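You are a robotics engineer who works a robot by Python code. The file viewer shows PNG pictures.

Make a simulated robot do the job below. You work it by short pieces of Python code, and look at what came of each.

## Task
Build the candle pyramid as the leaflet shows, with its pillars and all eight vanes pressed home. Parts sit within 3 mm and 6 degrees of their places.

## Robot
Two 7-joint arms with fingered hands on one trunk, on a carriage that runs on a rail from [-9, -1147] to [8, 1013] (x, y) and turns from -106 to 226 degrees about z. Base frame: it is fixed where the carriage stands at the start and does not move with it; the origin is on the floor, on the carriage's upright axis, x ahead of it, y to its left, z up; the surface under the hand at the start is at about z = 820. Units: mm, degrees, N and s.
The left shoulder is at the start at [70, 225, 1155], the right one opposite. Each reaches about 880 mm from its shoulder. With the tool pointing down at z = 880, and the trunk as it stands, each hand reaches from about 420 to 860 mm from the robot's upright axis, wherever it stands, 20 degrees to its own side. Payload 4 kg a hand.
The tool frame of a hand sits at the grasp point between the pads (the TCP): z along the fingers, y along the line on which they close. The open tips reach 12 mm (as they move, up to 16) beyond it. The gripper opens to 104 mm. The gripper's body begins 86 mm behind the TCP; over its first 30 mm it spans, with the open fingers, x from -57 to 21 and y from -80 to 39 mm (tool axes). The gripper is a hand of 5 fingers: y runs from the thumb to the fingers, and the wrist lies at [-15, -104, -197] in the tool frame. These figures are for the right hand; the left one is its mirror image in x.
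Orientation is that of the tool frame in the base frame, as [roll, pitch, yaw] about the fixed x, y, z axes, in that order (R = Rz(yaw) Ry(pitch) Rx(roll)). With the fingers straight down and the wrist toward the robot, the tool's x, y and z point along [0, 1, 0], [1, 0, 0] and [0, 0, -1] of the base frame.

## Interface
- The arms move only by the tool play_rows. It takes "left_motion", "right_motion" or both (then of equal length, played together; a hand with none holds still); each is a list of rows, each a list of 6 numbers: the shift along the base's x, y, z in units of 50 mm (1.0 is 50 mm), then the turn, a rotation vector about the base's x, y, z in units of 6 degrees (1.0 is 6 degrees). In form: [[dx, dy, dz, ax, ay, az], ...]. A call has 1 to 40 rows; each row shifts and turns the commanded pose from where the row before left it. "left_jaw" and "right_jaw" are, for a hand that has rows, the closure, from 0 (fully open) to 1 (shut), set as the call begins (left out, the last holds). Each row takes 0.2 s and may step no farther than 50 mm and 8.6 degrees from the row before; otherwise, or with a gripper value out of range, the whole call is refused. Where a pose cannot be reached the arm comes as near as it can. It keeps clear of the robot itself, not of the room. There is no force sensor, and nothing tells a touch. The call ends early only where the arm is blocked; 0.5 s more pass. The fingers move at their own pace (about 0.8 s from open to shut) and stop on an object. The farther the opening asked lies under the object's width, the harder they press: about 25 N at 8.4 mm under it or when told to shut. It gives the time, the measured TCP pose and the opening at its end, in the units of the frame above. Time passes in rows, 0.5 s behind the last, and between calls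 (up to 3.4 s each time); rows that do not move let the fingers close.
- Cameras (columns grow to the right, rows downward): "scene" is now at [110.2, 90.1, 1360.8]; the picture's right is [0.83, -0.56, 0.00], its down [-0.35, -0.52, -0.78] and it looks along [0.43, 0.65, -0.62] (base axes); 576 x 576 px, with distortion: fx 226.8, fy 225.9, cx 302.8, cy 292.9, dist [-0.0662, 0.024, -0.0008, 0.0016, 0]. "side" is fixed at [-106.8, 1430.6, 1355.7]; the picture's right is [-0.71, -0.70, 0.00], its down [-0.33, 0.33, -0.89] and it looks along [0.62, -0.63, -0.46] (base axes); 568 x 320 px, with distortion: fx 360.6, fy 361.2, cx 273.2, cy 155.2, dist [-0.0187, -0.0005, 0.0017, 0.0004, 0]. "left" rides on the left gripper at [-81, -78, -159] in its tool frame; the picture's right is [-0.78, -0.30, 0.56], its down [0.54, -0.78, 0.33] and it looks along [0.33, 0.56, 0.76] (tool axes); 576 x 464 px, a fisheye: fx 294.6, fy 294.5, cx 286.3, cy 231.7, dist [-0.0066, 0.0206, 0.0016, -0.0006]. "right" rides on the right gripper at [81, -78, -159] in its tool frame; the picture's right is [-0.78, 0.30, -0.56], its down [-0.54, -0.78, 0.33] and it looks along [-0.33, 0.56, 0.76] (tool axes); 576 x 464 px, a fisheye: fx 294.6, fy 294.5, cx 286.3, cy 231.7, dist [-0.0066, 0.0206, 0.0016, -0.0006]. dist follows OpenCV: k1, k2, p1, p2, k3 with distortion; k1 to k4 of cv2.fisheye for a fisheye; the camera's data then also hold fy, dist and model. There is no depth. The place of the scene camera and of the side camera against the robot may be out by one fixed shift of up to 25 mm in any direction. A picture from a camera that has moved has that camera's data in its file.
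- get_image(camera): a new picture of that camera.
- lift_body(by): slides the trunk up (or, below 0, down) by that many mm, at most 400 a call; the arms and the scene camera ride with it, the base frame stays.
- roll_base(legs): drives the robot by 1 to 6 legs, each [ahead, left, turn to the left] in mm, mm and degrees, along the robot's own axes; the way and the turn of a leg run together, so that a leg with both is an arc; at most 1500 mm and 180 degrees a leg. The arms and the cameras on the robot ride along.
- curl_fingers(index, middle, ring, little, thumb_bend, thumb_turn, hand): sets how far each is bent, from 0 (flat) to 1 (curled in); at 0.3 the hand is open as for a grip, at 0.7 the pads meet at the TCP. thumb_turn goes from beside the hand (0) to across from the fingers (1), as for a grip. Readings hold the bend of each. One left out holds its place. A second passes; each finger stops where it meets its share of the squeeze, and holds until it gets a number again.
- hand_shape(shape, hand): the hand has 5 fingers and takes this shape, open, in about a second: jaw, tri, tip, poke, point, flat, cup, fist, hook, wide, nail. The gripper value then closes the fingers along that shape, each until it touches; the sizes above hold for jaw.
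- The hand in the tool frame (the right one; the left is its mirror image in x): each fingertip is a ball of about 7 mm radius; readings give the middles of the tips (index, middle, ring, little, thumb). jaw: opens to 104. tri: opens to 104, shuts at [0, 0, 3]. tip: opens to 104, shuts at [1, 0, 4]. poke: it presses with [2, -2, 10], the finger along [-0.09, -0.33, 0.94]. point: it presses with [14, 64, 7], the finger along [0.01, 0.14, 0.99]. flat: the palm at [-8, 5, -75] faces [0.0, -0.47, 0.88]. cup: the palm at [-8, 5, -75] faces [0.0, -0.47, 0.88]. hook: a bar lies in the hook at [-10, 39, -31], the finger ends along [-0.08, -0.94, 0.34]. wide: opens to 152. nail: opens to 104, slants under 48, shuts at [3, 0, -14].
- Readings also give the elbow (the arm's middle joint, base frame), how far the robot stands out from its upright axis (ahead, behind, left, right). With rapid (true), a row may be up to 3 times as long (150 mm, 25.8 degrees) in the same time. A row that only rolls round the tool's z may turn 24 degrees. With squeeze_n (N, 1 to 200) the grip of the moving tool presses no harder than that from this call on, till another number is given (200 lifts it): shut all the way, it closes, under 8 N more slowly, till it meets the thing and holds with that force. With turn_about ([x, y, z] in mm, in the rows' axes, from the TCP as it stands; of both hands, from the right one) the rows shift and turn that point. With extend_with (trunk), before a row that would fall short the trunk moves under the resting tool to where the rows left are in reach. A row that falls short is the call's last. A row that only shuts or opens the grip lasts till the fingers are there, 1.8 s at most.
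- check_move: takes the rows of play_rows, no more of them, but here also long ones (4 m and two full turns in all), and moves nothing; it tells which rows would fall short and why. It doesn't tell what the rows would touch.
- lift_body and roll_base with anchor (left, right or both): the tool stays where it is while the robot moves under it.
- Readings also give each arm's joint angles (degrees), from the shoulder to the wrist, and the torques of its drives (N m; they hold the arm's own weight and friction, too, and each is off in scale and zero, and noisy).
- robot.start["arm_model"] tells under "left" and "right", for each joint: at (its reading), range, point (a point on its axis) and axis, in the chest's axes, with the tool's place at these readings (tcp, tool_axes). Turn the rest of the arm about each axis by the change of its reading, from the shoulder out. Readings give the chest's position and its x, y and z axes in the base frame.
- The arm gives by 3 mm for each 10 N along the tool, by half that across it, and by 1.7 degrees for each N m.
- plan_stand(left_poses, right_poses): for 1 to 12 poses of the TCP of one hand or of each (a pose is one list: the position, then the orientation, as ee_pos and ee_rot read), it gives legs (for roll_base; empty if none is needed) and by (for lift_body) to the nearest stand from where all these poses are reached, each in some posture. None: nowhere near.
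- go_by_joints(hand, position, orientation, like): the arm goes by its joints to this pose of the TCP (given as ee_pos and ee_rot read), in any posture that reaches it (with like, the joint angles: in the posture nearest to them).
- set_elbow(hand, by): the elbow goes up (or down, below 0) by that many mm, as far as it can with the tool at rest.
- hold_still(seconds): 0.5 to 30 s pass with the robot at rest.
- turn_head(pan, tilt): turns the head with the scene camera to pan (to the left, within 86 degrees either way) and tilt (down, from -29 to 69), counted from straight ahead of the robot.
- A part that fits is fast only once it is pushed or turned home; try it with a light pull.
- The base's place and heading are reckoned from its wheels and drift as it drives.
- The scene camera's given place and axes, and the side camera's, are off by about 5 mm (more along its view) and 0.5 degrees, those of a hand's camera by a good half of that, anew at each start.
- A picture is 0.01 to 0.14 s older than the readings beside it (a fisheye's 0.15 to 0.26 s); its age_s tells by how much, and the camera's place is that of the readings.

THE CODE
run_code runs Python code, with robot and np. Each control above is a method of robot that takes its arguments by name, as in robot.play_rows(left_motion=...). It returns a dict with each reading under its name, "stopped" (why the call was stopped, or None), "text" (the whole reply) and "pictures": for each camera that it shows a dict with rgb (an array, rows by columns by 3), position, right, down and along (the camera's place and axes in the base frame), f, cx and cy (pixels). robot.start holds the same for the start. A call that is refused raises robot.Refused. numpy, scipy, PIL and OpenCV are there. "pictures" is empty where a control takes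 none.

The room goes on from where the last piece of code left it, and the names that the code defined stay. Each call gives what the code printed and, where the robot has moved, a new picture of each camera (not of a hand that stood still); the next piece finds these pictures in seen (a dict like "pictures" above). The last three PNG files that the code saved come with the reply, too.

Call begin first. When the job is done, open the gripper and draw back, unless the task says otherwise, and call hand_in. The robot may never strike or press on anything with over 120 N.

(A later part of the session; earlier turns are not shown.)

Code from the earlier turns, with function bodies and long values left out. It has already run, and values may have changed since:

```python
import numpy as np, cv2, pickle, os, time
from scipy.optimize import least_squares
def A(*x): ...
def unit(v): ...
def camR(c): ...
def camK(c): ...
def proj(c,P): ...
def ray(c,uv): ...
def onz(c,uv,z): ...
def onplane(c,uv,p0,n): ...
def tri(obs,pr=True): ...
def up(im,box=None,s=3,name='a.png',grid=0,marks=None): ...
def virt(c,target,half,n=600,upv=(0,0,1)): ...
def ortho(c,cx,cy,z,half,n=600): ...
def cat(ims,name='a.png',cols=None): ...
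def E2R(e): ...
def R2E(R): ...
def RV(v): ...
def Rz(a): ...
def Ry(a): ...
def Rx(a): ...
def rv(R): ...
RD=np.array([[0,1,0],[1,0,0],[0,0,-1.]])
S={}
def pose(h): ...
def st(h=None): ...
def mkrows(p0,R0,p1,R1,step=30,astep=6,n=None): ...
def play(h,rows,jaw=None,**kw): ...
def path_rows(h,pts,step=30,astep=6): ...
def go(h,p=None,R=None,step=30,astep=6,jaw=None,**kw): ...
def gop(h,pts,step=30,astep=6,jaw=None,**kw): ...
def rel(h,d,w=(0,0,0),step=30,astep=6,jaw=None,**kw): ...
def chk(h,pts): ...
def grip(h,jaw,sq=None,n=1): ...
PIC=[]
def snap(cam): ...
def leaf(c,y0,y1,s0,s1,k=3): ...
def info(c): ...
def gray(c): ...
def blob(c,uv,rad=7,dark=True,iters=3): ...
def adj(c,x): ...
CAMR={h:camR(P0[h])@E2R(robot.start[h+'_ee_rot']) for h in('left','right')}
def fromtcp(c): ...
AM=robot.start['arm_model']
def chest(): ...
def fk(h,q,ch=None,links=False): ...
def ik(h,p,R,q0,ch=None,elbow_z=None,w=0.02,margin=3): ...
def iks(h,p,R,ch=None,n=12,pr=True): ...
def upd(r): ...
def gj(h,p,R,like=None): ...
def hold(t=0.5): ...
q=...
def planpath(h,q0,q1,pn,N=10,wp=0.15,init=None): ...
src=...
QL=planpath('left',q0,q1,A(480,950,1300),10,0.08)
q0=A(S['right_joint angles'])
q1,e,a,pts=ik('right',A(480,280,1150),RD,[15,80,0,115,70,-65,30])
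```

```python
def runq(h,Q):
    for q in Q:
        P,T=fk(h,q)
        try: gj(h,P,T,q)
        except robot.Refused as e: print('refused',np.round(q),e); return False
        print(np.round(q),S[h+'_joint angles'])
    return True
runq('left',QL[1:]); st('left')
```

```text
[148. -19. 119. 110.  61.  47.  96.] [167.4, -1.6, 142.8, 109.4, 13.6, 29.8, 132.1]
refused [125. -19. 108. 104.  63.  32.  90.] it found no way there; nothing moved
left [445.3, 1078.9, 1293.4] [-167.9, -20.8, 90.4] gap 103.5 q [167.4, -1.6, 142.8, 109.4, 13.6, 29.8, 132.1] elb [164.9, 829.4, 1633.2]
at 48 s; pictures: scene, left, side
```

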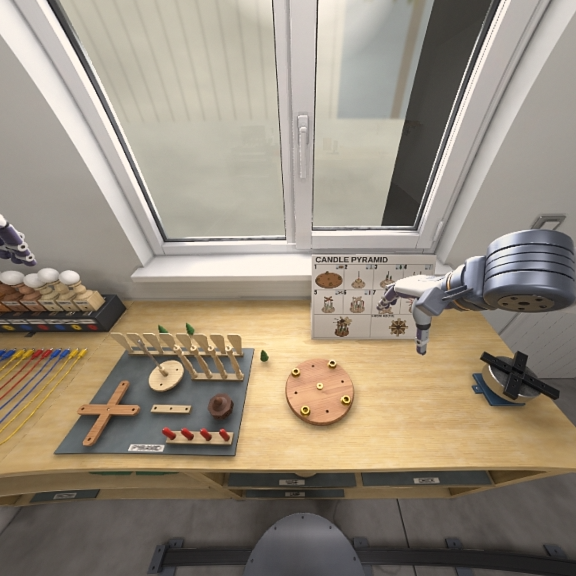

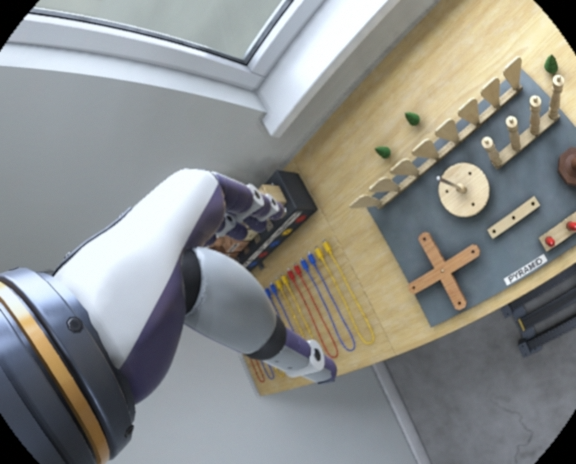

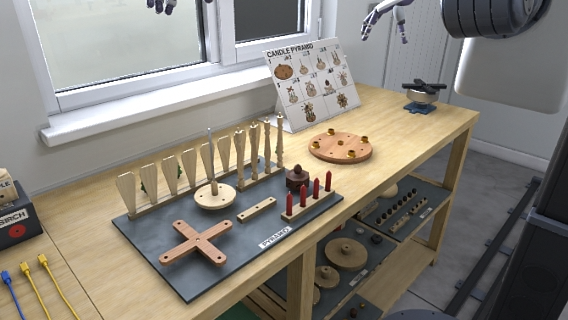

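```python
def planpath(h,q0,q1,pn,N=10,wp=0.15,mg=25):
    rg=np.array(AM[h]['range'])
    Q=np.array([q0+(q1-q0)*t for t in np.linspace(0,1,N+1)[1:-1]])
    def f(x):
        Q=np.vstack([q0,x.reshape(-1,7),q1]); r=[np.diff(Q,axis=0).ravel()]
        for q in Q[1:-1]:
            r.append(wp*(fk(h,q)[0]-pn)); r.append(2*np.maximum(0,np.maximum(rg[:,0]+mg-q,q-rg[:,1]+mg)))
        return np.concatenate(r)
    s=least_squares(f,Q.ravel(),max_nfev=25)
    Q=np.vstack([q0,s.x.reshape(-1,7),q1])
    for q in Q:
        P,T,pts,_=fk(h,q,None,True); print(np.round(q),np.round(P),'elb',np.round(pts[3]),'wr',np.round(pts[5]),np.round(T[:,2],1))
    return Q
q0=A(S['left_joint angles'])
q1,e,a,pts=ik('left',A(520,1050,1200),RD,[5,80,0,115,70,-65,30]); print(q1,e)
QL=planpath('left',q0,q1,A(400,1200,1300),10,0.06,mg=35)
```

```text
[ 39.    74.68 -12.93 106.35  72.28 -84.23  19.11] 0.0006780977201319876
[167.  -2. 143. 109.  14.  30. 132.] [ 446. 1079. 1293.] elb [ 164.  827. 1633.] wr [ 385. 1016. 1499.] [-0.2  0.3 -0.9]
[138.   9. 117. 102.  19.  15. 121.] [ 311. 1301. 1210.] elb [ 302.  894. 1548.] wr [ 348. 1165. 1384.] [-0.6  0.5 -0.6]
[122.  10. 109.  98.  24.   1. 109.] [ 291. 1387. 1240.] elb [ 360.  904. 1473.] wr [ 349. 1196. 1342.] [-0.7  0.7 -0.2]
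[104.  10.  99.  95.  28. -14.  97.] [ 297. 1434. 1312.] elb [ 396.  906. 1379.] wr [ 344. 1216. 1314.] [-0.5  0.8  0.3]
[ 86.  12.  87.  94.  33. -28.  85.] [ 347. 1430. 1392.] elb [ 403.  913. 1281.] wr [ 338. 1226. 1301.] [-0.1  0.6  0.8]
[ 70.  17.  74.  94.  38. -41.  73.] [ 411. 1387. 1453.] elb [ 376.  941. 1199.] wr [ 323. 1236. 1313.] [0.4 0.3 0.9]
[ 57.  27.  59.  94.  44. -53.  62.] [ 475. 1315. 1489.] elb [ 328.  992. 1152.] wr [ 312. 1238. 1357.] [ 0.8 -0.1  0.6]
[ 48.  39.  43.  95.  50. -64.  51.] [ 532. 1227. 1484.] elb [ 273. 1051. 1145.] wr [ 320. 1215. 1416.] [ 0.9 -0.4  0.1]
[ 43.  53.  26.  97.  56. -72.  40.] [ 567. 1146. 1430.] elb [ 221. 1102. 1172.] wr [ 347. 1169. 1460.] [ 0.8 -0.4 -0.5]
[ 41.  66.   7. 101.  64. -79.  29.] [ 566. 1090. 1333.] elb [ 179. 1135. 1212.] wr [ 383. 1114. 1458.] [ 0.5 -0.2 -0.9]
[ 39.  75. -13. 106.  72. -84.  19.] [ 520. 1050. 1200.] elb [ 148. 1151. 1243.] wr [ 416. 1065. 1397.] [-0.  0. -1.]
at 48 s; pictures: none, as the robot has not moved
```

```python
runq('left',QL[1:]); st('left')
```

```text
[138.   9. 117. 102.  19.  15. 121.] [137.5, 8.4, 116.5, 102.3, 22.5, 15.5, 117.6]
[122.  10. 109.  98.  24.   1. 109.] [121.8, 10.2, 109.4, 97.7, 19.3, 0.8, 113.1]
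[104.  10.  99.  95.  28. -14.  97.] [103.6, 10.5, 99.2, 94.9, 28.8, -13.5, 96.6]
[ 86.  12.  87.  94.  33. -28.  85.] [17.4, 113.2, -41.9, 94.1, -2.6, -76.9, -40.9]
refused [ 70.  17.  74.  94.  38. -41.  73.] it found no way there; nothing moved
left [347.7, 1427.6, 1394.2] [-35.1, -19.1, -16.2] gap 103.5 q [17.4, 113.2, -41.9, 94.1, -2.6, -76.9, -40.9] elb [55.1, 1140.9, 1423.2]
at 57 s; pictures: scene, left, side
```

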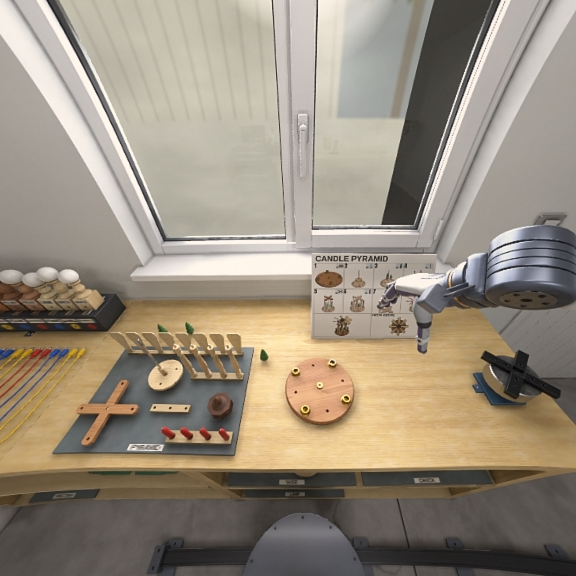

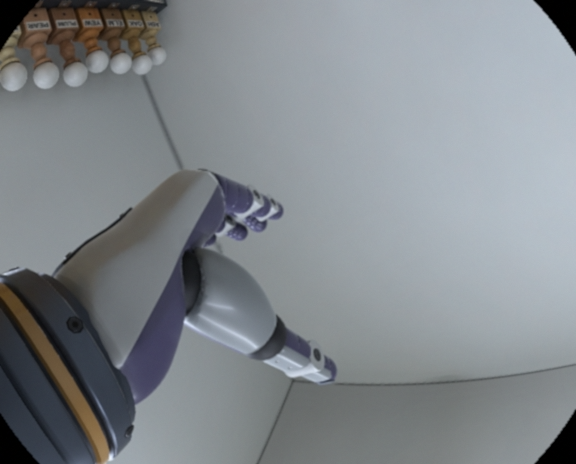

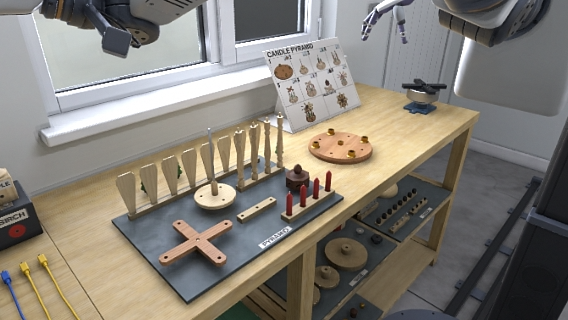

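```python
q0=A(S['left_joint angles'])
q1,e,a,pts=ik('left',A(500,1050,1250),RD,[0,95,15,110,85,-65,30]); print(q1,e)
for t in np.linspace(0,1,5): print(np.round(fk('left',q0+t*(q1-q0))[0]))
runq('left',[q0+t*(q1-q0) for t in(.33,.66,1)]); st('left')
```

```text
[ -1.06 102.96  16.75 106.52  94.15 -66.12  21.57] 5.7027304330396605e-05
[ 349. 1428. 1393.]
[ 386. 1402. 1320.]
[ 437. 1322. 1253.]
[ 483. 1195. 1224.]
[ 500. 1050. 1250.]
[ 11. 110. -23.  98.  29. -73. -20.] [12.1, 108.6, -22.2, 98.0, 28.6, -74.0, -21.2]
[  5. 106.  -3. 102.  61. -70.   0.] [4.4, 105.7, -1.5, 102.0, 60.9, -70.7, -0.2]
[ -1. 103.  17. 107.  94. -66.  22.] [-0.6, 103.4, 16.2, 106.5, 94.5, -65.9, 21.7]
left [499.1, 1048.9, 1247.9] [-179.9, 0.1, 90.1] gap 103.5 q [-0.6, 103.4, 16.2, 106.5, 94.5, -65.9, 21.7] elb [94.5, 1155.1, 1384.4]
at 62 s; pictures: scene, left, side
```

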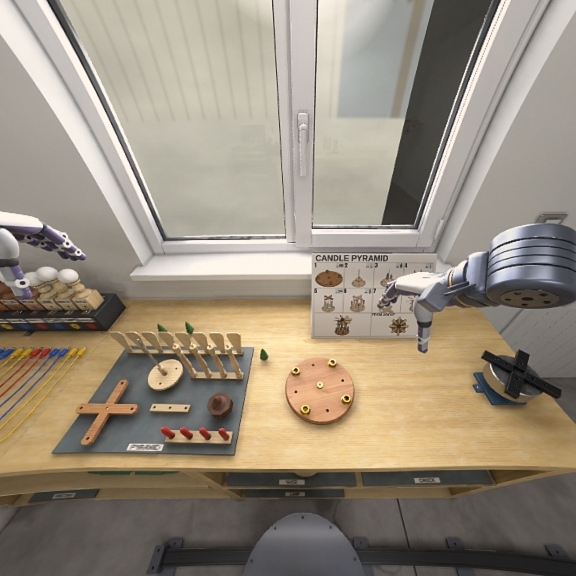

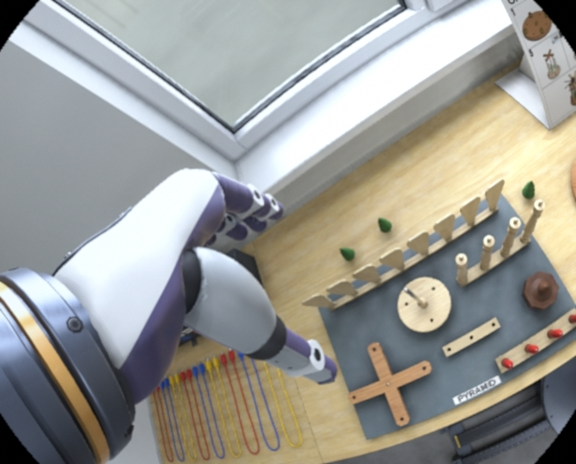

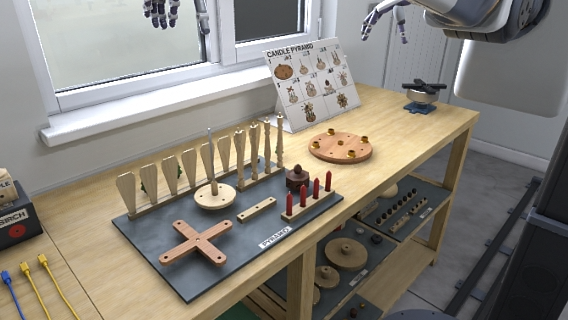

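```python
go('right',A(450,300,1260),RD,step=40); st('right')
q0=A(S['right_joint angles'])
q1,e,a,pts=ik('right',A(480,220,1260),RD,[0,95,15,110,85,-65,30]); print(q1,e)
QR=planpath('right',q0,q1,A(430,220,1300),6,0.08,30)
```

```text
right [449.3, 301.0, 1260.6] [-179.8, -0.2, 89.6] gap 103.6 q [136.8, 76.5, -109.2, 128.5, -94.2, 81.3, -127.6] elb [149.5, 48.2, 1373.9]
[ -1.75 106.75  19.44 117.7   92.41 -66.03  35.67] 0.0071055324345193505
[ 137.   76. -109.  128.  -94.   81. -128.] [ 450.  300. 1261.] elb [ 148.   48. 1373.] wr [ 346.  285. 1459.] [-0.  0. -1.]
[ 110.   88.  -91.  116.  -64.   60. -100.] [ 477.  326. 1288.] elb [ 106.   35. 1317.] wr [ 381.  168. 1413.] [ 0.   0.9 -0.4]
[ 84.  95. -74. 114. -32.  37. -73.] [ 516.  290. 1349.] elb [  66.   34. 1314.] wr [ 369.  122. 1365.] [0.4 0.8 0.4]
[ 59.  98. -54. 115.  -0.  14. -45.] [ 568.  207. 1376.] elb [  55.   35. 1333.] wr [ 365.  118. 1352.] [0.9 0.1 0.5]
[ 37. 100. -31. 116.  32. -12. -18.] [ 589.  133. 1350.] elb [  60.   37. 1356.] wr [ 367.  131. 1374.] [ 0.9 -0.5 -0.1]
[ 18. 103.  -6. 116.  63. -39.   9.] [ 559.  133. 1303.] elb [  73.   43. 1384.] wr [ 370.  155. 1420.] [ 0.5 -0.4 -0.7]
[ -2. 107.  19. 118.  92. -66.  36.] [ 480.  220. 1260.] elb [  98.   51. 1410.] wr [ 375.  205. 1457.] [-0.  0. -1.]
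at 63 s; pictures: scene, right, side
```

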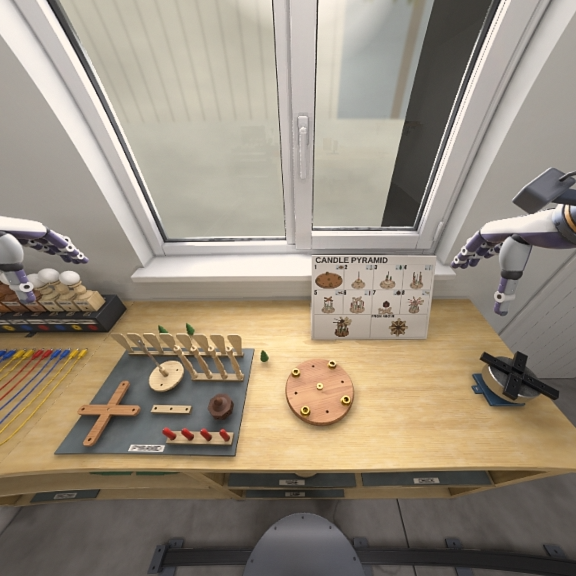

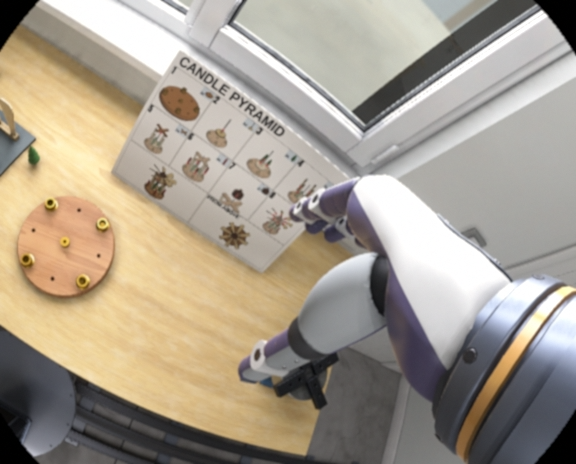

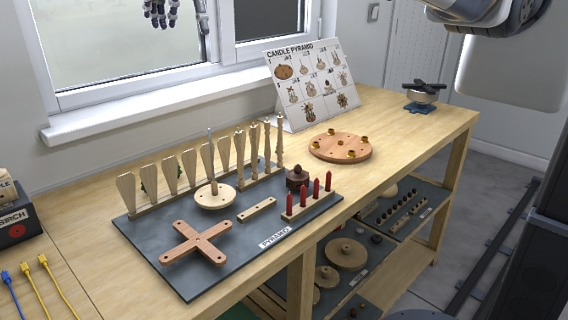

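```python
runq('right',QR[1:]); st('right')
upd(robot.roll_base(legs=[[0,100,0]])); upd(robot.turn_head(pan=0,tilt=52)); st(); print(S['robot x, y, heading'])
```

```text
[ 110.   88.  -91.  116.  -64.   60. -100.] [117.4, 87.7, -97.9, 115.6, -63.2, 60.1, -100.2]
[ 84.  95. -74. 114. -32.  37. -73.] [110.1, 95.2, -99.9, 114.8, -35.8, 37.6, -71.3]
[ 59.  98. -54. 115.  -0.  14. -45.] [93.0, 96.8, -87.6, 115.4, -13.2, 13.9, -36.6]
[ 37. 100. -31. 116.  32. -12. -18.] [34.5, 100.9, -28.4, 115.6, 30.5, -11.7, -15.7]
[ 18. 103.  -6. 116.  63. -39.   9.] [18.9, 101.7, -6.2, 116.1, 62.7, -40.0, 8.2]
[ -2. 107.  19. 118.  92. -66.  36.] [-1.3, 107.3, 18.6, 117.6, 92.9, -65.5, 35.5]
right [481.1, 220.0, 1284.4] [180.0, 0.0, 90.0] gap 103.6 q [-1.3, 107.3, 18.6, 117.6, 92.9, -65.5, 35.5] elb [95.0, 52.3, 1437.7]
left [498.5, 1150.1, 1250.2] [-179.9, 0.1, 90.0] gap 103.5 q [-0.8, 99.1, 14.3, 108.7, 89.4, -65.2, 22.9] elb [93.7, 1257.4, 1392.0]
right [480.4, 319.5, 1284.1] [179.9, 0.0, 90.1] gap 103.6 q [-1.3, 107.4, 18.6, 117.6, 92.8, -65.3, 35.5] elb [96.9, 153.2, 1439.1]
[1.6, 698.3, -0.1]
at 78 s; pictures: scene, right, left, side
```

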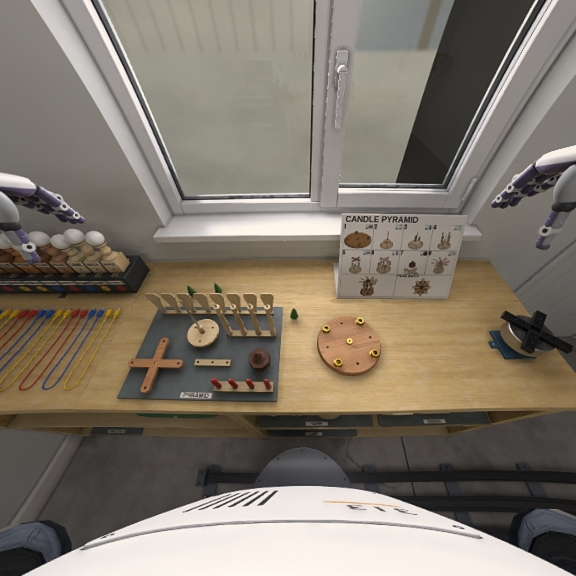

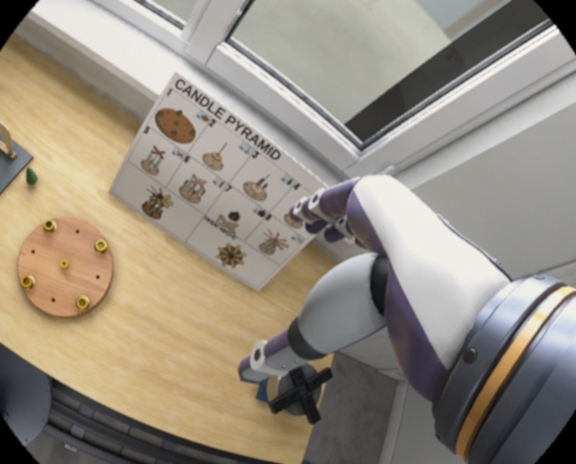

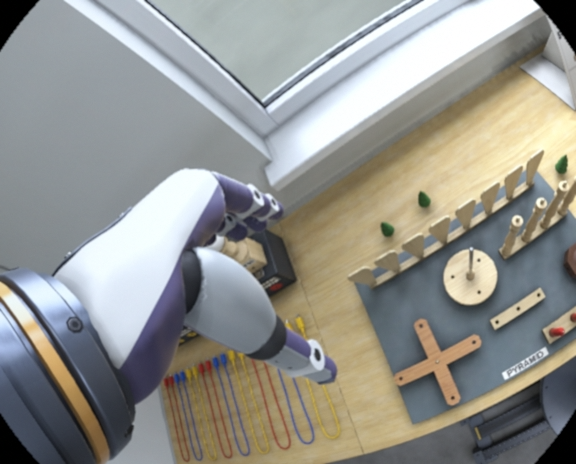

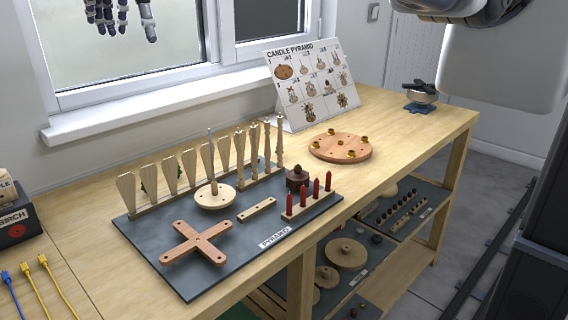

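```python
print(S['chest position'])
cl=snap('left'); cs=snap('side'); cc=snap('scene')
up(cl,(330,130,576,430),4,'a.png',grid=20)
up(cc,(110,270,310,410),5,'b.png',grid=20)
```

```text
[4.2, 698.1, 1328.4]
at 78 s; pictures: a.png, b.png
```

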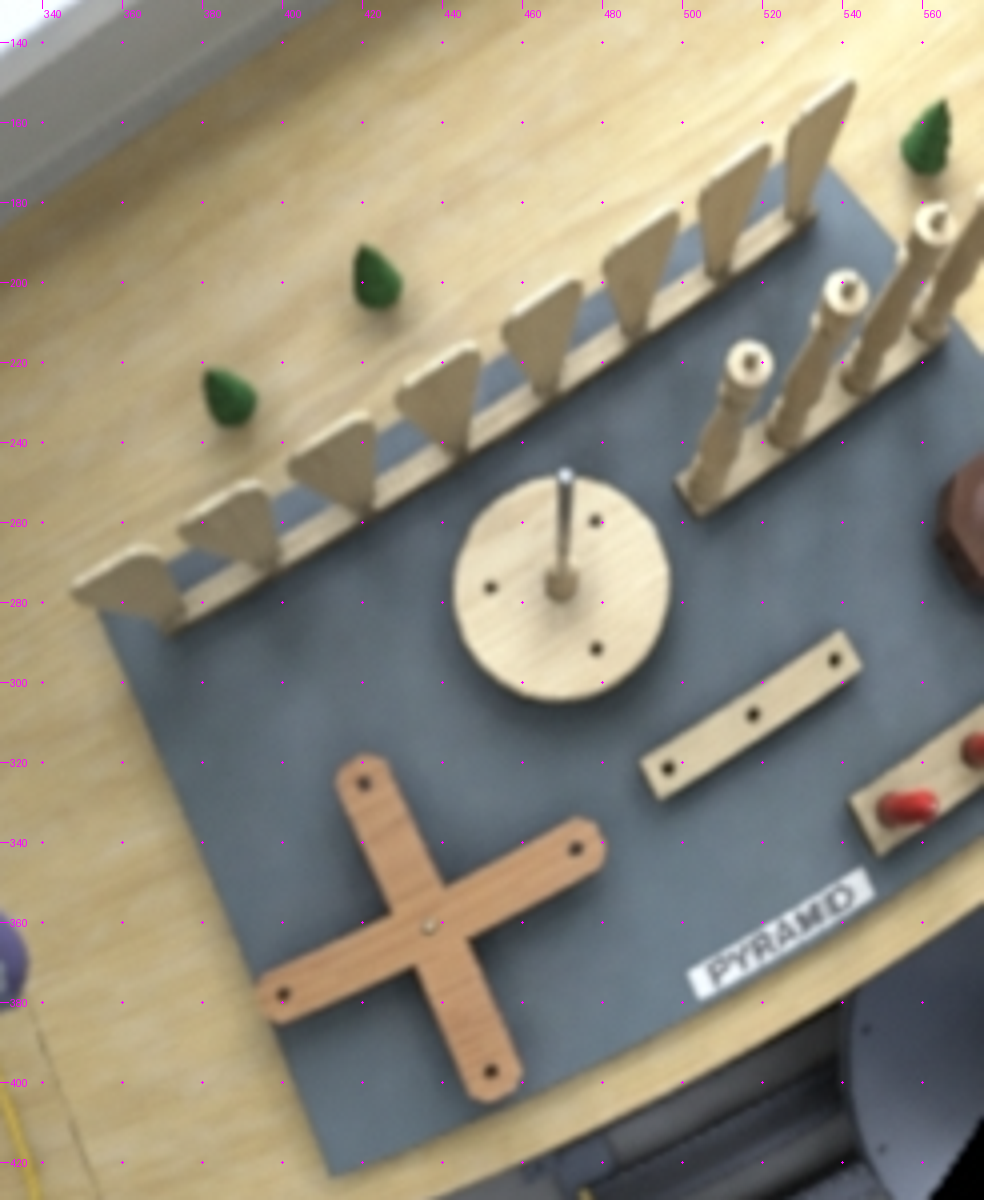

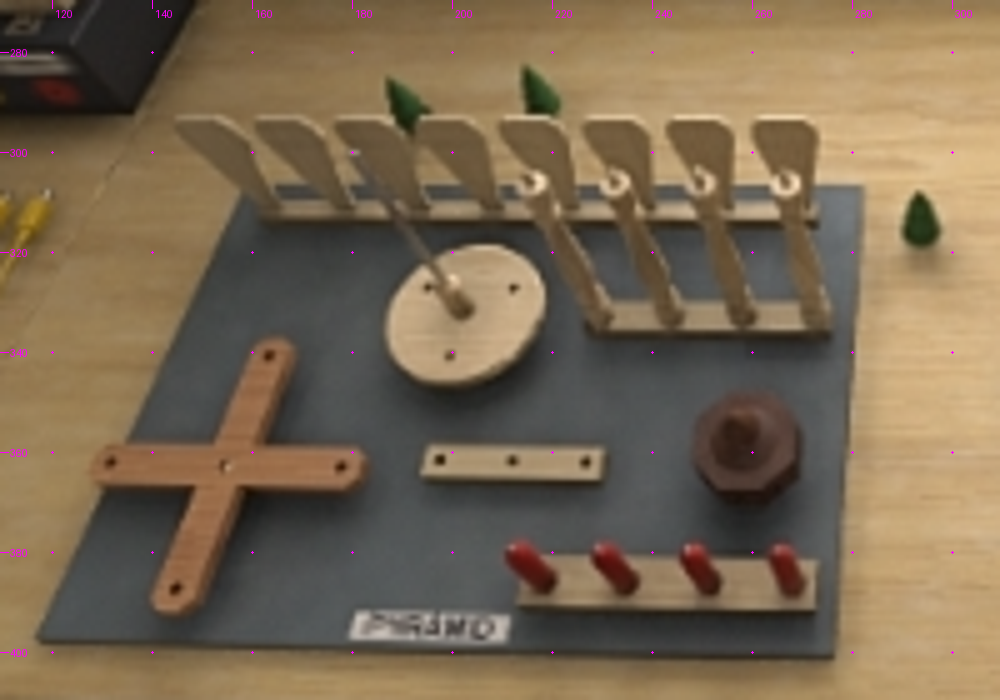

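```python
for nm,a,b,c in [('shaft top',(470.7,248),(180.5,299.7),(208.7,128.5)),('pillar1 top',(517,219.5),(214.5,305),(238,127.5)),('vane1 top',(356,271),(149,293),(125,173.5)),
 ('cross c',(436.7,361),(154.8,362.8),(197.5,239)),('candle1',(561,330),(213,379),(289.5,193)),('disc hole',(478.5,291.5),(199.3,340.7),(223,199.5)),('tree A',(381.5,222),(187.3,285),None),('tree B',(420,191),(214.5,282.5),None),('tree C',(565,154.5),(293.5,307.5),None)]:
    print(nm,end=' '); tri([(cl,a),(cc,b)]+([(cs,c)] if c else []))
```

```text
shaft top tri [ 509.25 1012.22 1041.97] res [-0.37  3.82  5.28 -5.15 -0.33 -1.09]
pillar1 top tri [ 510.43  931.13 1017.25] res [ 0.61  3.24  3.78 -5.17 -1.19 -0.25]
vane1 top tri [ 596.41 1178.49  959.98] res [-1.25  4.31  5.84 -4.49  0.16 -0.77]
cross c tri [ 403.47 1134.44  864.7 ] res [-0.62  4.69  5.03 -5.48  0.13  0.35]
candle1 tri [343.66 928.55 906.66] res [ 0.69  4.26  4.55 -5.11 -1.18  0.47]
disc hole tri [ 475.13 1013.78  869.39] res [-0.25  3.96  4.68 -4.6  -0.47 -0.39]
tree A tri [ 670.52 1101.02  916.55] res [ 0.17  2.95  2.88 -4.84]
tree B tri [ 681.58 1007.74  914.7 ] res [ 0.28  2.49  2.21 -4.31]
tree C tri [578.45 725.83 901.47] res [ 0.21  1.94  1.5  -3.23]
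at 78 s; pictures: none, as the robot has not moved
```

```python
calL=[]
def LR(yaw=0,pit=0,rol=0): return Rz(yaw)@Ry(pit)@Rx(rol)@RD
views=[((520,1230,1100),0,0,0),((600,1150,1100),-20,0,0),((640,1100,1100),10,10,0),((620,900,1090),-10,0,0),((480,1050,1100),0,0,0),((420,950,1090),-20,-15,0),
((520,700,1090),-30,0,0),((500,640,960),-20,0,0),((480,560,940),-45,0,0),((520,620,950),-10,10,12),((460,640,950),-35,-15,-12)]
for p,yaw,pit,rol in views:
    r=go('left',A(p),LR(yaw,pit,rol),step=40,astep=8); hold()
    c=snap('left'); calL.append(c); print(c['id'],S['left_ee_pos'],S['left_joint angles'],S['chest position'])
cat([up(c,None,0.7,None) for c in calL],'a.png',3)
```

```text
21 [519.6, 1228.4, 1096.8] [-16.5, 94.7, 7.3, 96.5, 87.4, -43.8, 10.2] [4.1, 698.9, 1322.9]
22 [602.1, 1150.8, 1101.0] [-51.2, 115.7, 31.6, 84.3, 121.7, -34.3, -19.8] [5.5, 697.7, 1316.8]
23 [640.5, 1099.4, 1101.5] [-50.2, 139.3, 20.4, 81.5, 114.5, -35.8, 31.9] [5.3, 697.1, 1307.1]
24 [618.4, 901.3, 1090.0] [-55.4, 143.2, 37.4, 102.8, 73.3, -33.0, 65.9] [4.3, 697.3, 1307.6]
25 [481.1, 1049.8, 1101.0] [-25.7, 104.1, 16.8, 126.2, 64.3, -49.5, 55.4] [5.1, 697.8, 1308.4]
NOTE: left hand out of reach, approached as far as the arm can : row 4 (row 4: joint 4 at its end (1 is at the shoulder); short by 14.0 mm and 3.0 degrees)
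26 [426.7, 962.8, 1089.9] [-22.1, 83.9, 11.4, 143.9, 42.7, -49.2, 48.6] [4.5, 698.3, 1309.6]
27 [519.4, 698.7, 1092.0] [49.7, 16.8, -47.1, 113.5, 35.7, -96.3, 32.0] [4.7, 698.2, 1307.7]
28 [500.3, 638.8, 957.1] [38.0, 10.8, -60.1, 105.2, 13.7, -86.3, 45.1] [4.9, 697.6, 1309.7]
29 [478.3, 559.9, 941.4] [41.5, 5.3, -65.4, 96.3, 24.5, -73.7, 27.0] [4.9, 697.7, 1309.7]
30 [519.8, 621.6, 948.3] [47.3, -1.7, -64.6, 85.7, 14.3, -99.3, 48.4] [4.9, 697.6, 1309.2]
31 [460.2, 639.5, 951.0] [30.7, 26.1, -61.8, 115.4, 18.8, -55.5, 40.7] [4.9, 697.9, 1309.4]
at 101 s; pictures: scene, left, side, a.png
```

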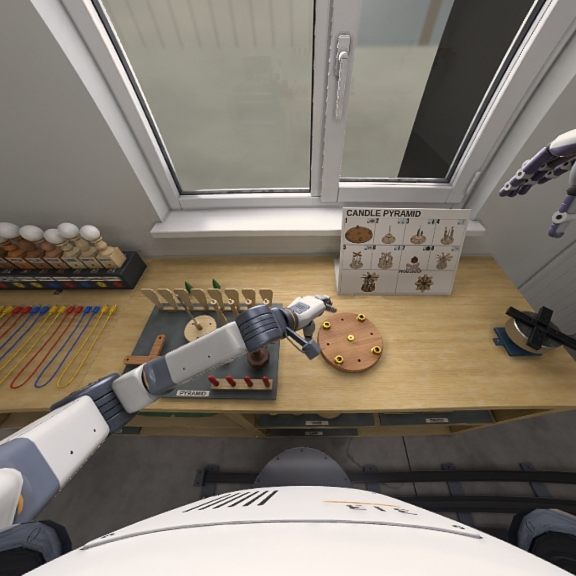

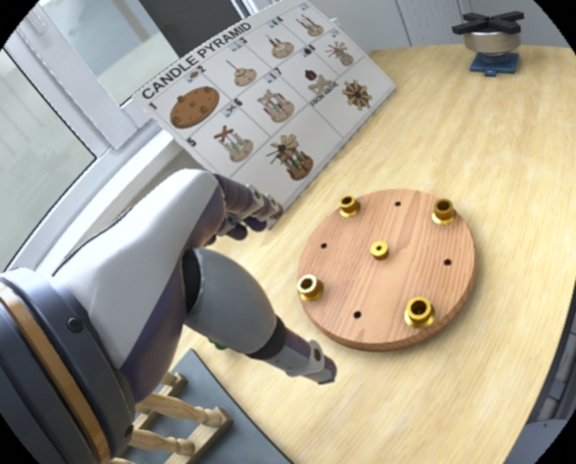

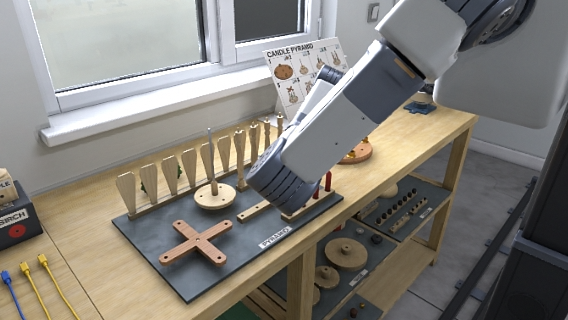

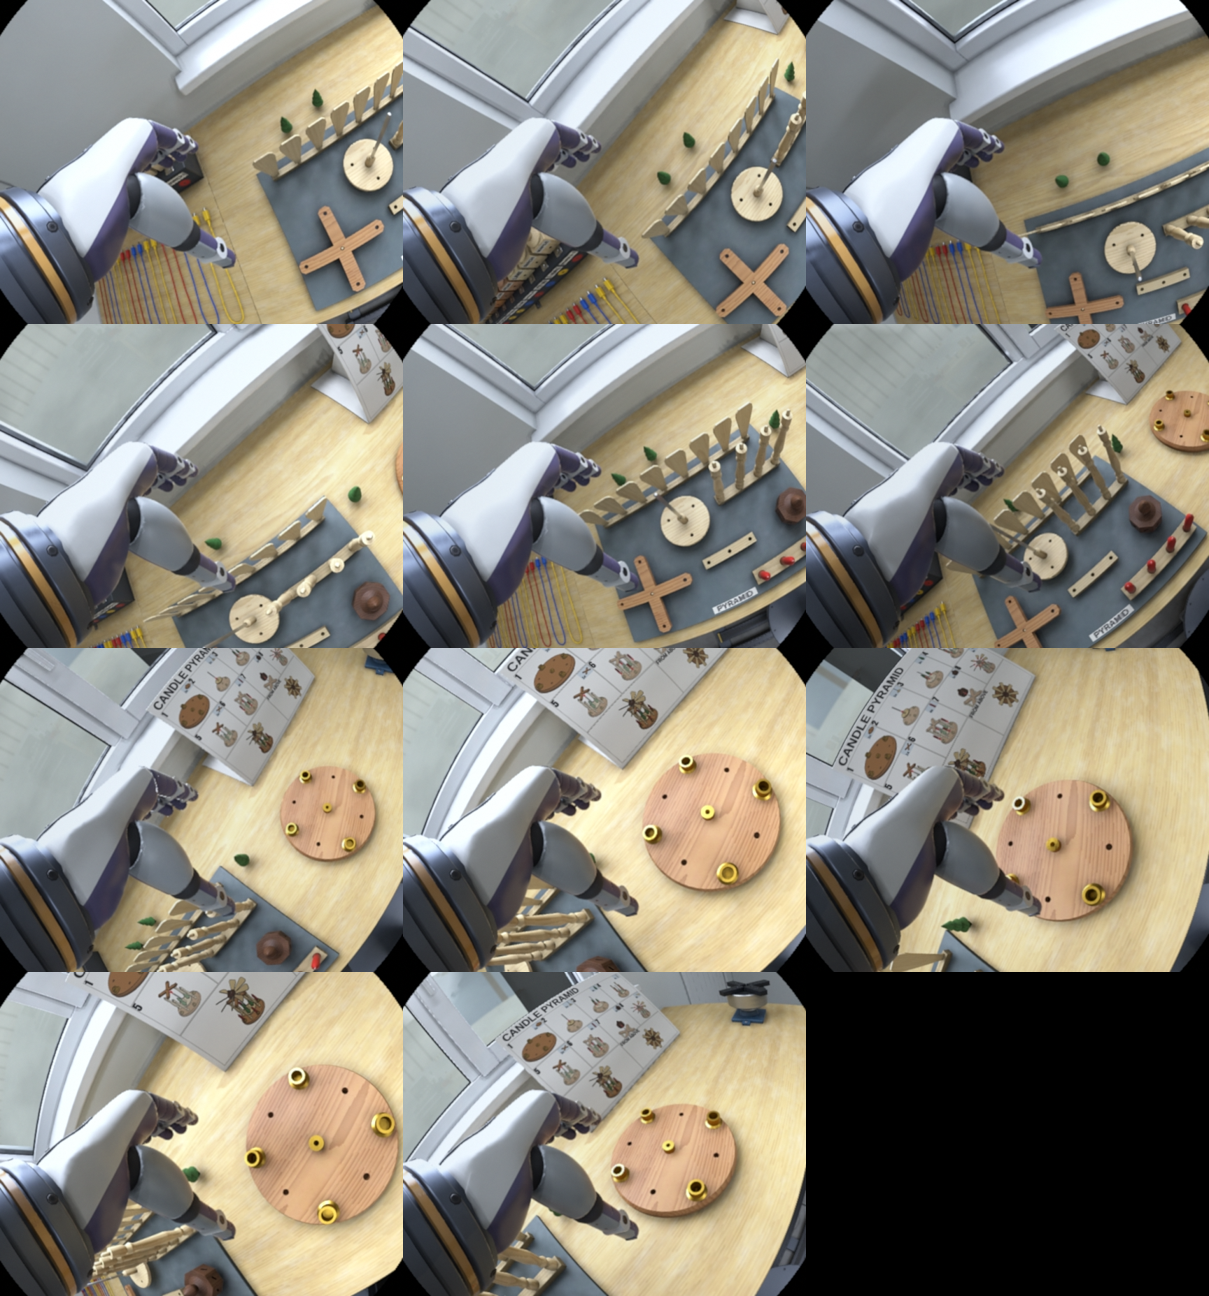

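```python
st('left')
gop('left',[(A(480,660,1120),LR(-30)),(A(500,1000,1150),LR(0))],step=40,astep=8); st('left')
calR2=[]
views=[((500,450,1050),0,0,0),((500,470,930),0,0,0),((480,520,940),35,0,0),((480,450,980),20,10,-15),((500,420,940),30,-20,15),((480,540,930),10,15,-15),((500,600,1000),40,0,0),((520,680,1090),40,0,0)]
for p,yaw,pit,rol in views:
    r=go('right',A(p),LR(yaw,pit,rol),step=40,astep=8); hold()
    c=snap('right'); calR2.append(c); print(c['id'],S['right_ee_pos'],S['right_joint angles'],S['chest position'],S['right_elbow'])
go('right',A(500,400,1100),LR(10),step=40,astep=8)
cat([up(c,None,0.6,None) for c in calR2],'a.png',3)
```

```text
left [460.2, 639.5, 951.0] [164.8, 11.4, 52.3] gap 103.5 q [30.7, 26.1, -61.8, 115.4, 18.8, -55.5, 40.7] elb [245.3, 1059.0, 1042.9]
left [498.4, 1001.7, 1152.0] [-180.0, 0.1, 89.6] gap 103.5 q [40.3, 59.7, -21.2, 125.8, 56.1, -94.7, 40.6] elb [204.1, 1215.3, 1183.3]
32 [500.2, 450.6, 1049.8] [-51.4, 128.2, 29.9, 127.3, 45.8, -46.4, 93.4] [4.7, 697.8, 1309.6] [256.7, 212.3, 1429.6]
NOTE: right hand out of reach, approached as far as the arm can : row 4 (row 4: joint 1, 2 at its end (1 is at the shoulder); short by 5.0 mm and 0.0 degrees)
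33 [501.0, 468.2, 933.5] [-66.7, 146.7, 20.1, 119.6, 18.3, -42.8, 129.9] [3.7, 699.3, 1309.0] [347.6, 292.9, 1404.9]
34 [479.3, 517.9, 940.3] [-66.7, 143.1, 22.6, 118.9, 5.1, -23.4, 109.0] [3.2, 698.8, 1309.1] [335.2, 277.6, 1402.9]
35 [479.9, 450.2, 980.7] [-55.9, 147.3, 19.5, 123.4, 40.4, -38.0, 88.0] [4.8, 698.5, 1308.5] [326.5, 298.5, 1456.2]
NOTE: right hand out of reach, approached as far as the arm can : row 5 (row 5: joint 1 at its end (1 is at the shoulder); short by 6.0 mm and 5.0 degrees)
36 [494.0, 430.5, 951.4] [-66.3, 117.5, 22.5, 114.4, -29.8, -11.3, 128.2] [4.9, 698.6, 1308.3] [233.5, 175.6, 1355.2]
NOTE: right hand out of reach, approached as far as the arm can : row 4 (row 4: joint 1, 2 at its end (1 is at the shoulder); short by 21.0 mm and 7.0 degrees)
37 [486.0, 497.0, 941.1] [-66.1, 147.3, 24.5, 119.7, 27.8, -36.7, 103.8] [3.7, 699.3, 1307.0] [352.7, 294.9, 1407.0]
38 [500.8, 600.3, 998.8] [-66.0, 147.1, 37.5, 117.5, 38.7, -24.4, 79.8] [3.9, 699.3, 1307.6] [349.3, 297.9, 1413.9]
NOTE: right hand out of reach, approached as far as the arm can : row 2 (row 2: joint 1, 2 at its end (1 is at the shoulder); short by 20.0 mm and 0.0 degrees)
39 [506.5, 625.6, 1029.2] [-66.3, 146.8, 45.5, 117.3, 51.8, -29.5, 68.5] [3.8, 699.0, 1307.1] [351.9, 301.1, 1414.3]
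at 122 s; pictures: scene, right, left, side, a.png
```

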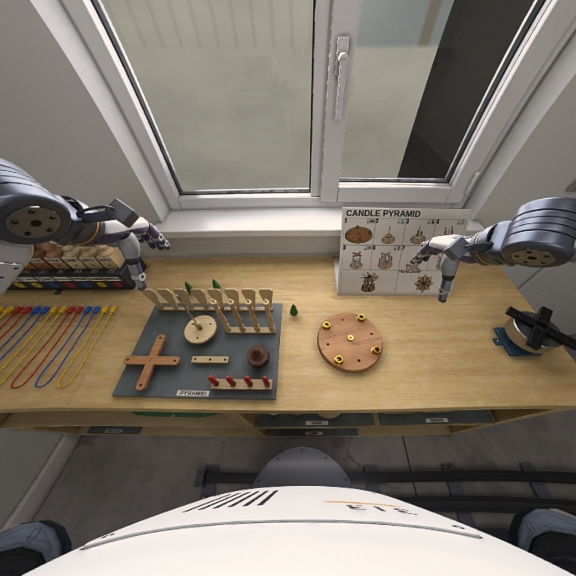

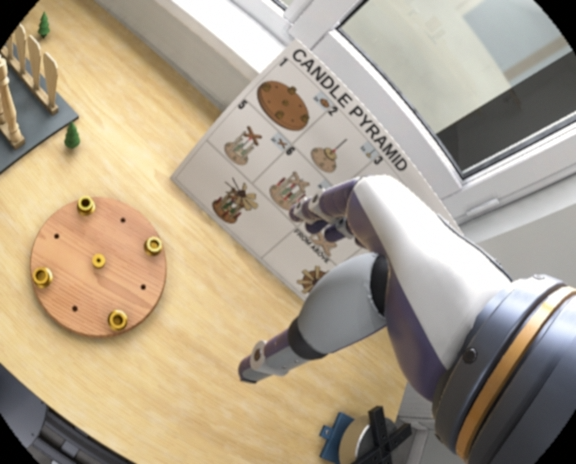

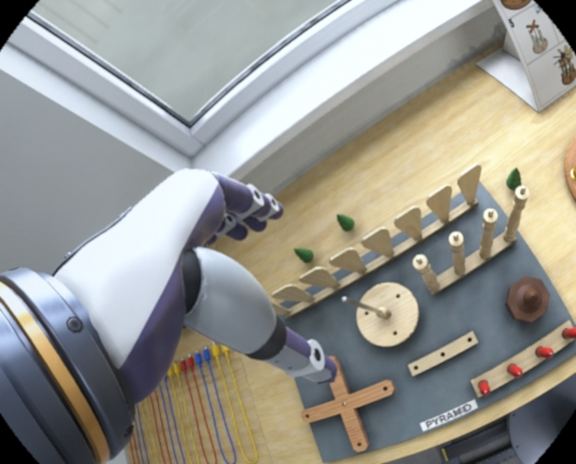

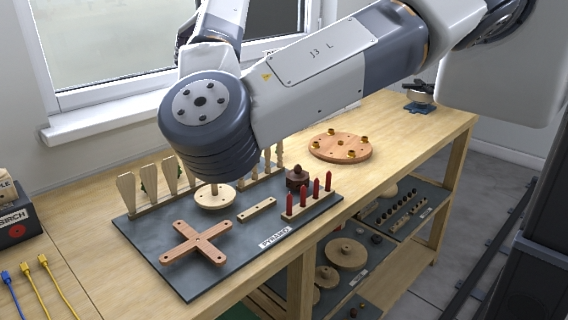

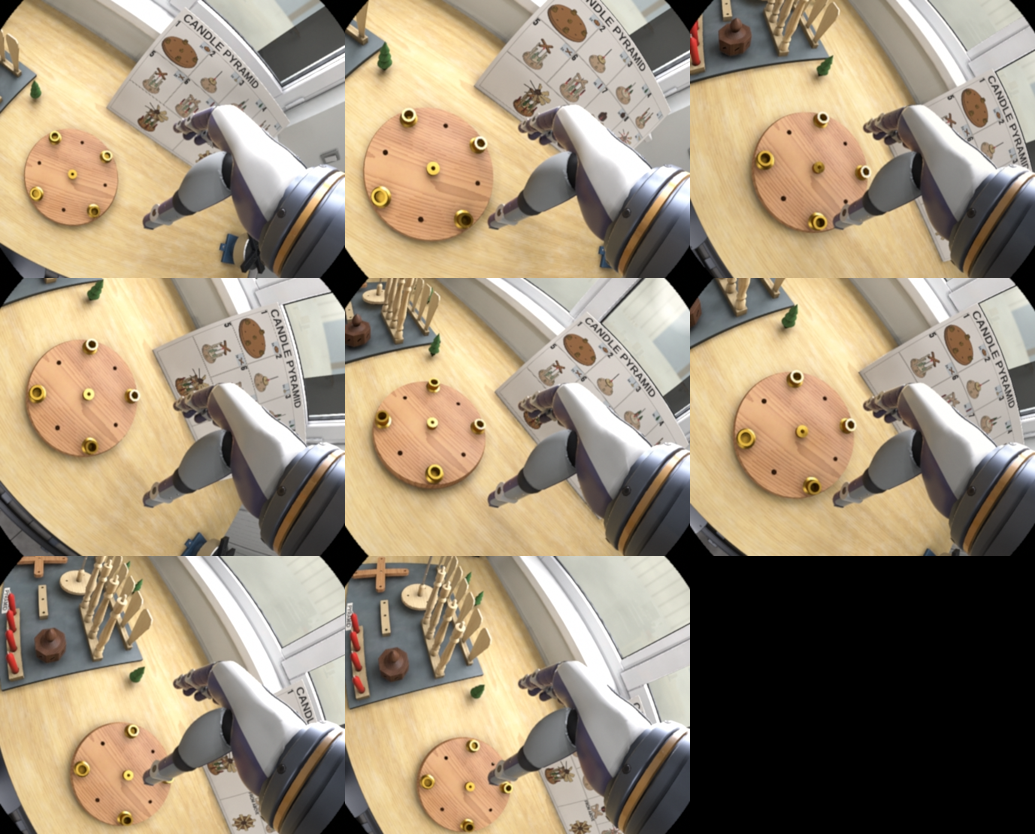

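```python
st('right'); r=upd(robot.set_elbow(hand='right',by=-300)); st('right')
lib4=r'''
MOUNT={'left':np.zeros(6),'right':np.zeros(6)}
def ortho3(R):
    u,_,vt=np.linalg.svd(R); return u@vt
# nominal mounts (as the robot gives them)
def tool_ests(c):
    h=c['cam']; s=c['S']
    p1=A(s[h+'_ee_pos']); R1=E2R(s[h+'_ee_rot'])
    R2=camR(c).T@CAMR[h]; p2=c['position']-R2@CAMT0[h]
    p3,R3=fk(h,s[h+'_joint angles'],(A(s['chest position']),ortho3(np.array(s['chest axes']).T)))
    return (p1,R1),(p2,R2),(p3,R3)
'''
exec(lib4)
CAMT0={}
for h in('left','right'):
    cs_=[c for c in PIC if c['cam']==h]
    T=np.array([E2R(c['S'][h+'_ee_rot']).T@(c['position']-A(c['S'][h+'_ee_pos'])) for c in cs_]); CAMT0[h]=T.mean(0); print(h,T.mean(0),T.std(0))
    CAMR[h]=ortho3(np.mean([camR(c)@E2R(c['S'][h+'_ee_rot']) for c in cs_],0))
    D=[]
    for c in cs_:
        (p1,R1),(p2,R2),(p3,R3)=tool_ests(c)
        D.append(np.r_[p1-p2,p1-p3,p2-p3,rv(R1@R2.T),rv(R1@R3.T),rv(R2@R3.T)])
    print(np.mean(D,0)); print(np.std(D,0))
```

```text
right [498.1, 401.4, 1098.7] [179.8, 0.0, 100.0] gap 103.6 q [-37.5, 113.6, 26.0, 125.2, 65.2, -41.8, 56.0] elb [177.4, 167.3, 1408.5]
NOTE: right hand out of reach, approached as far as the arm can : row 1
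right [499.6, 400.7, 1098.8] [180.0, 0.2, 100.1] gap 103.6 q [-61.5, 104.3, 56.6, 125.3, 65.1, -53.9, 48.2] elb [167.4, 147.2, 1345.0]
left [ -81.08  -77.51 -159.94] [0.94 1.38 0.82]
[-0.12 -0.05 -0.02  0.34 -0.21 -0.42  0.46 -0.15 -0.4  -0.    0.    0.   -0.01  0.02 -0.04 -0.01  0.02 -0.05]
[1.06 1.17 0.79 0.74 0.76 1.5  0.89 1.16 1.21 0.06 0.08 0.08 0.08 0.08 0.09 0.05 0.06 0.07]
right [  80.86  -79.33 -159.64] [0.86 0.84 0.9 ]
[ 0.17  0.08  0.01  0.31 -0.35 -0.23  0.14 -0.42 -0.24 -0.01 -0.01 -0.   -0.01 -0.   -0.03  0.    0.   -0.02]
[0.91 0.66 0.86 0.64 0.97 0.82 0.91 1.   0.75 0.07 0.07 0.09 0.07 0.07 0.07 0.07 0.06 0.07]
at 123 s; pictures: scene, side
```

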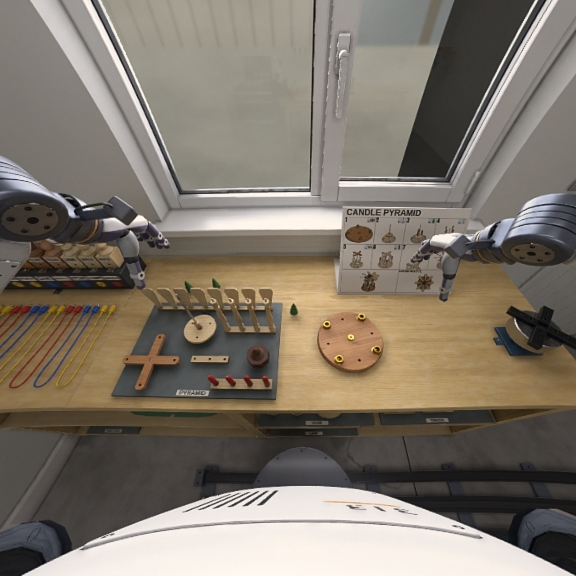

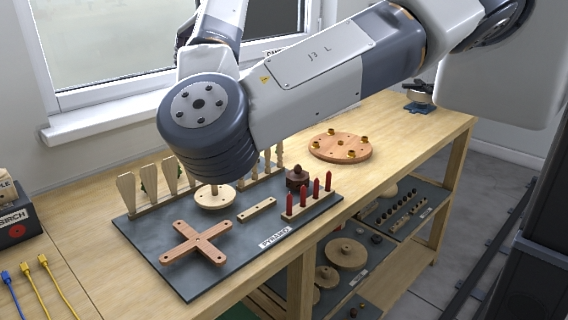

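```python
go('right',A(500,280,1150),LR(0),step=40); st('right')
q1,e,a,pts=ik('right',A(500,280,1150),RD,[20,65,-5,115,60,-80,25]); print(q1,e,pts[3])
q0=A(S['right_joint angles'])
for t in np.linspace(0,1,5): print(np.round(fk('right',q0+t*(q1-q0))[0]))
runq('right',[q1]); st('right')
```

```text
right [499.6, 281.8, 1150.3] [-180.0, -0.3, 90.0] gap 103.6 q [-49.2, 91.8, 54.8, 116.3, 75.0, -62.1, 32.1] elb [105.5, 132.8, 1322.0]
[ 17.56  70.83   1.87 116.28  65.32 -82.32  24.5 ] 6.640844584963852e-05 [ 129.07  150.48 1210.39]
[ 500.  280. 1148.]
[ 486.  249. 1152.]
[ 480.  240. 1148.]
[ 485.  252. 1145.]
[ 500.  280. 1150.]
[ 18.  71.   2. 116.  65. -82.  25.] [17.3, 71.3, 1.4, 115.9, 65.4, -81.6, 24.7]
right [500.0, 278.8, 1149.5] [-179.6, 0.0, 89.8] gap 103.6 q [17.3, 71.3, 1.4, 115.9, 65.4, -81.6, 24.7] elb [127.5, 150.0, 1214.9]
at 128 s; pictures: scene, right, side
```

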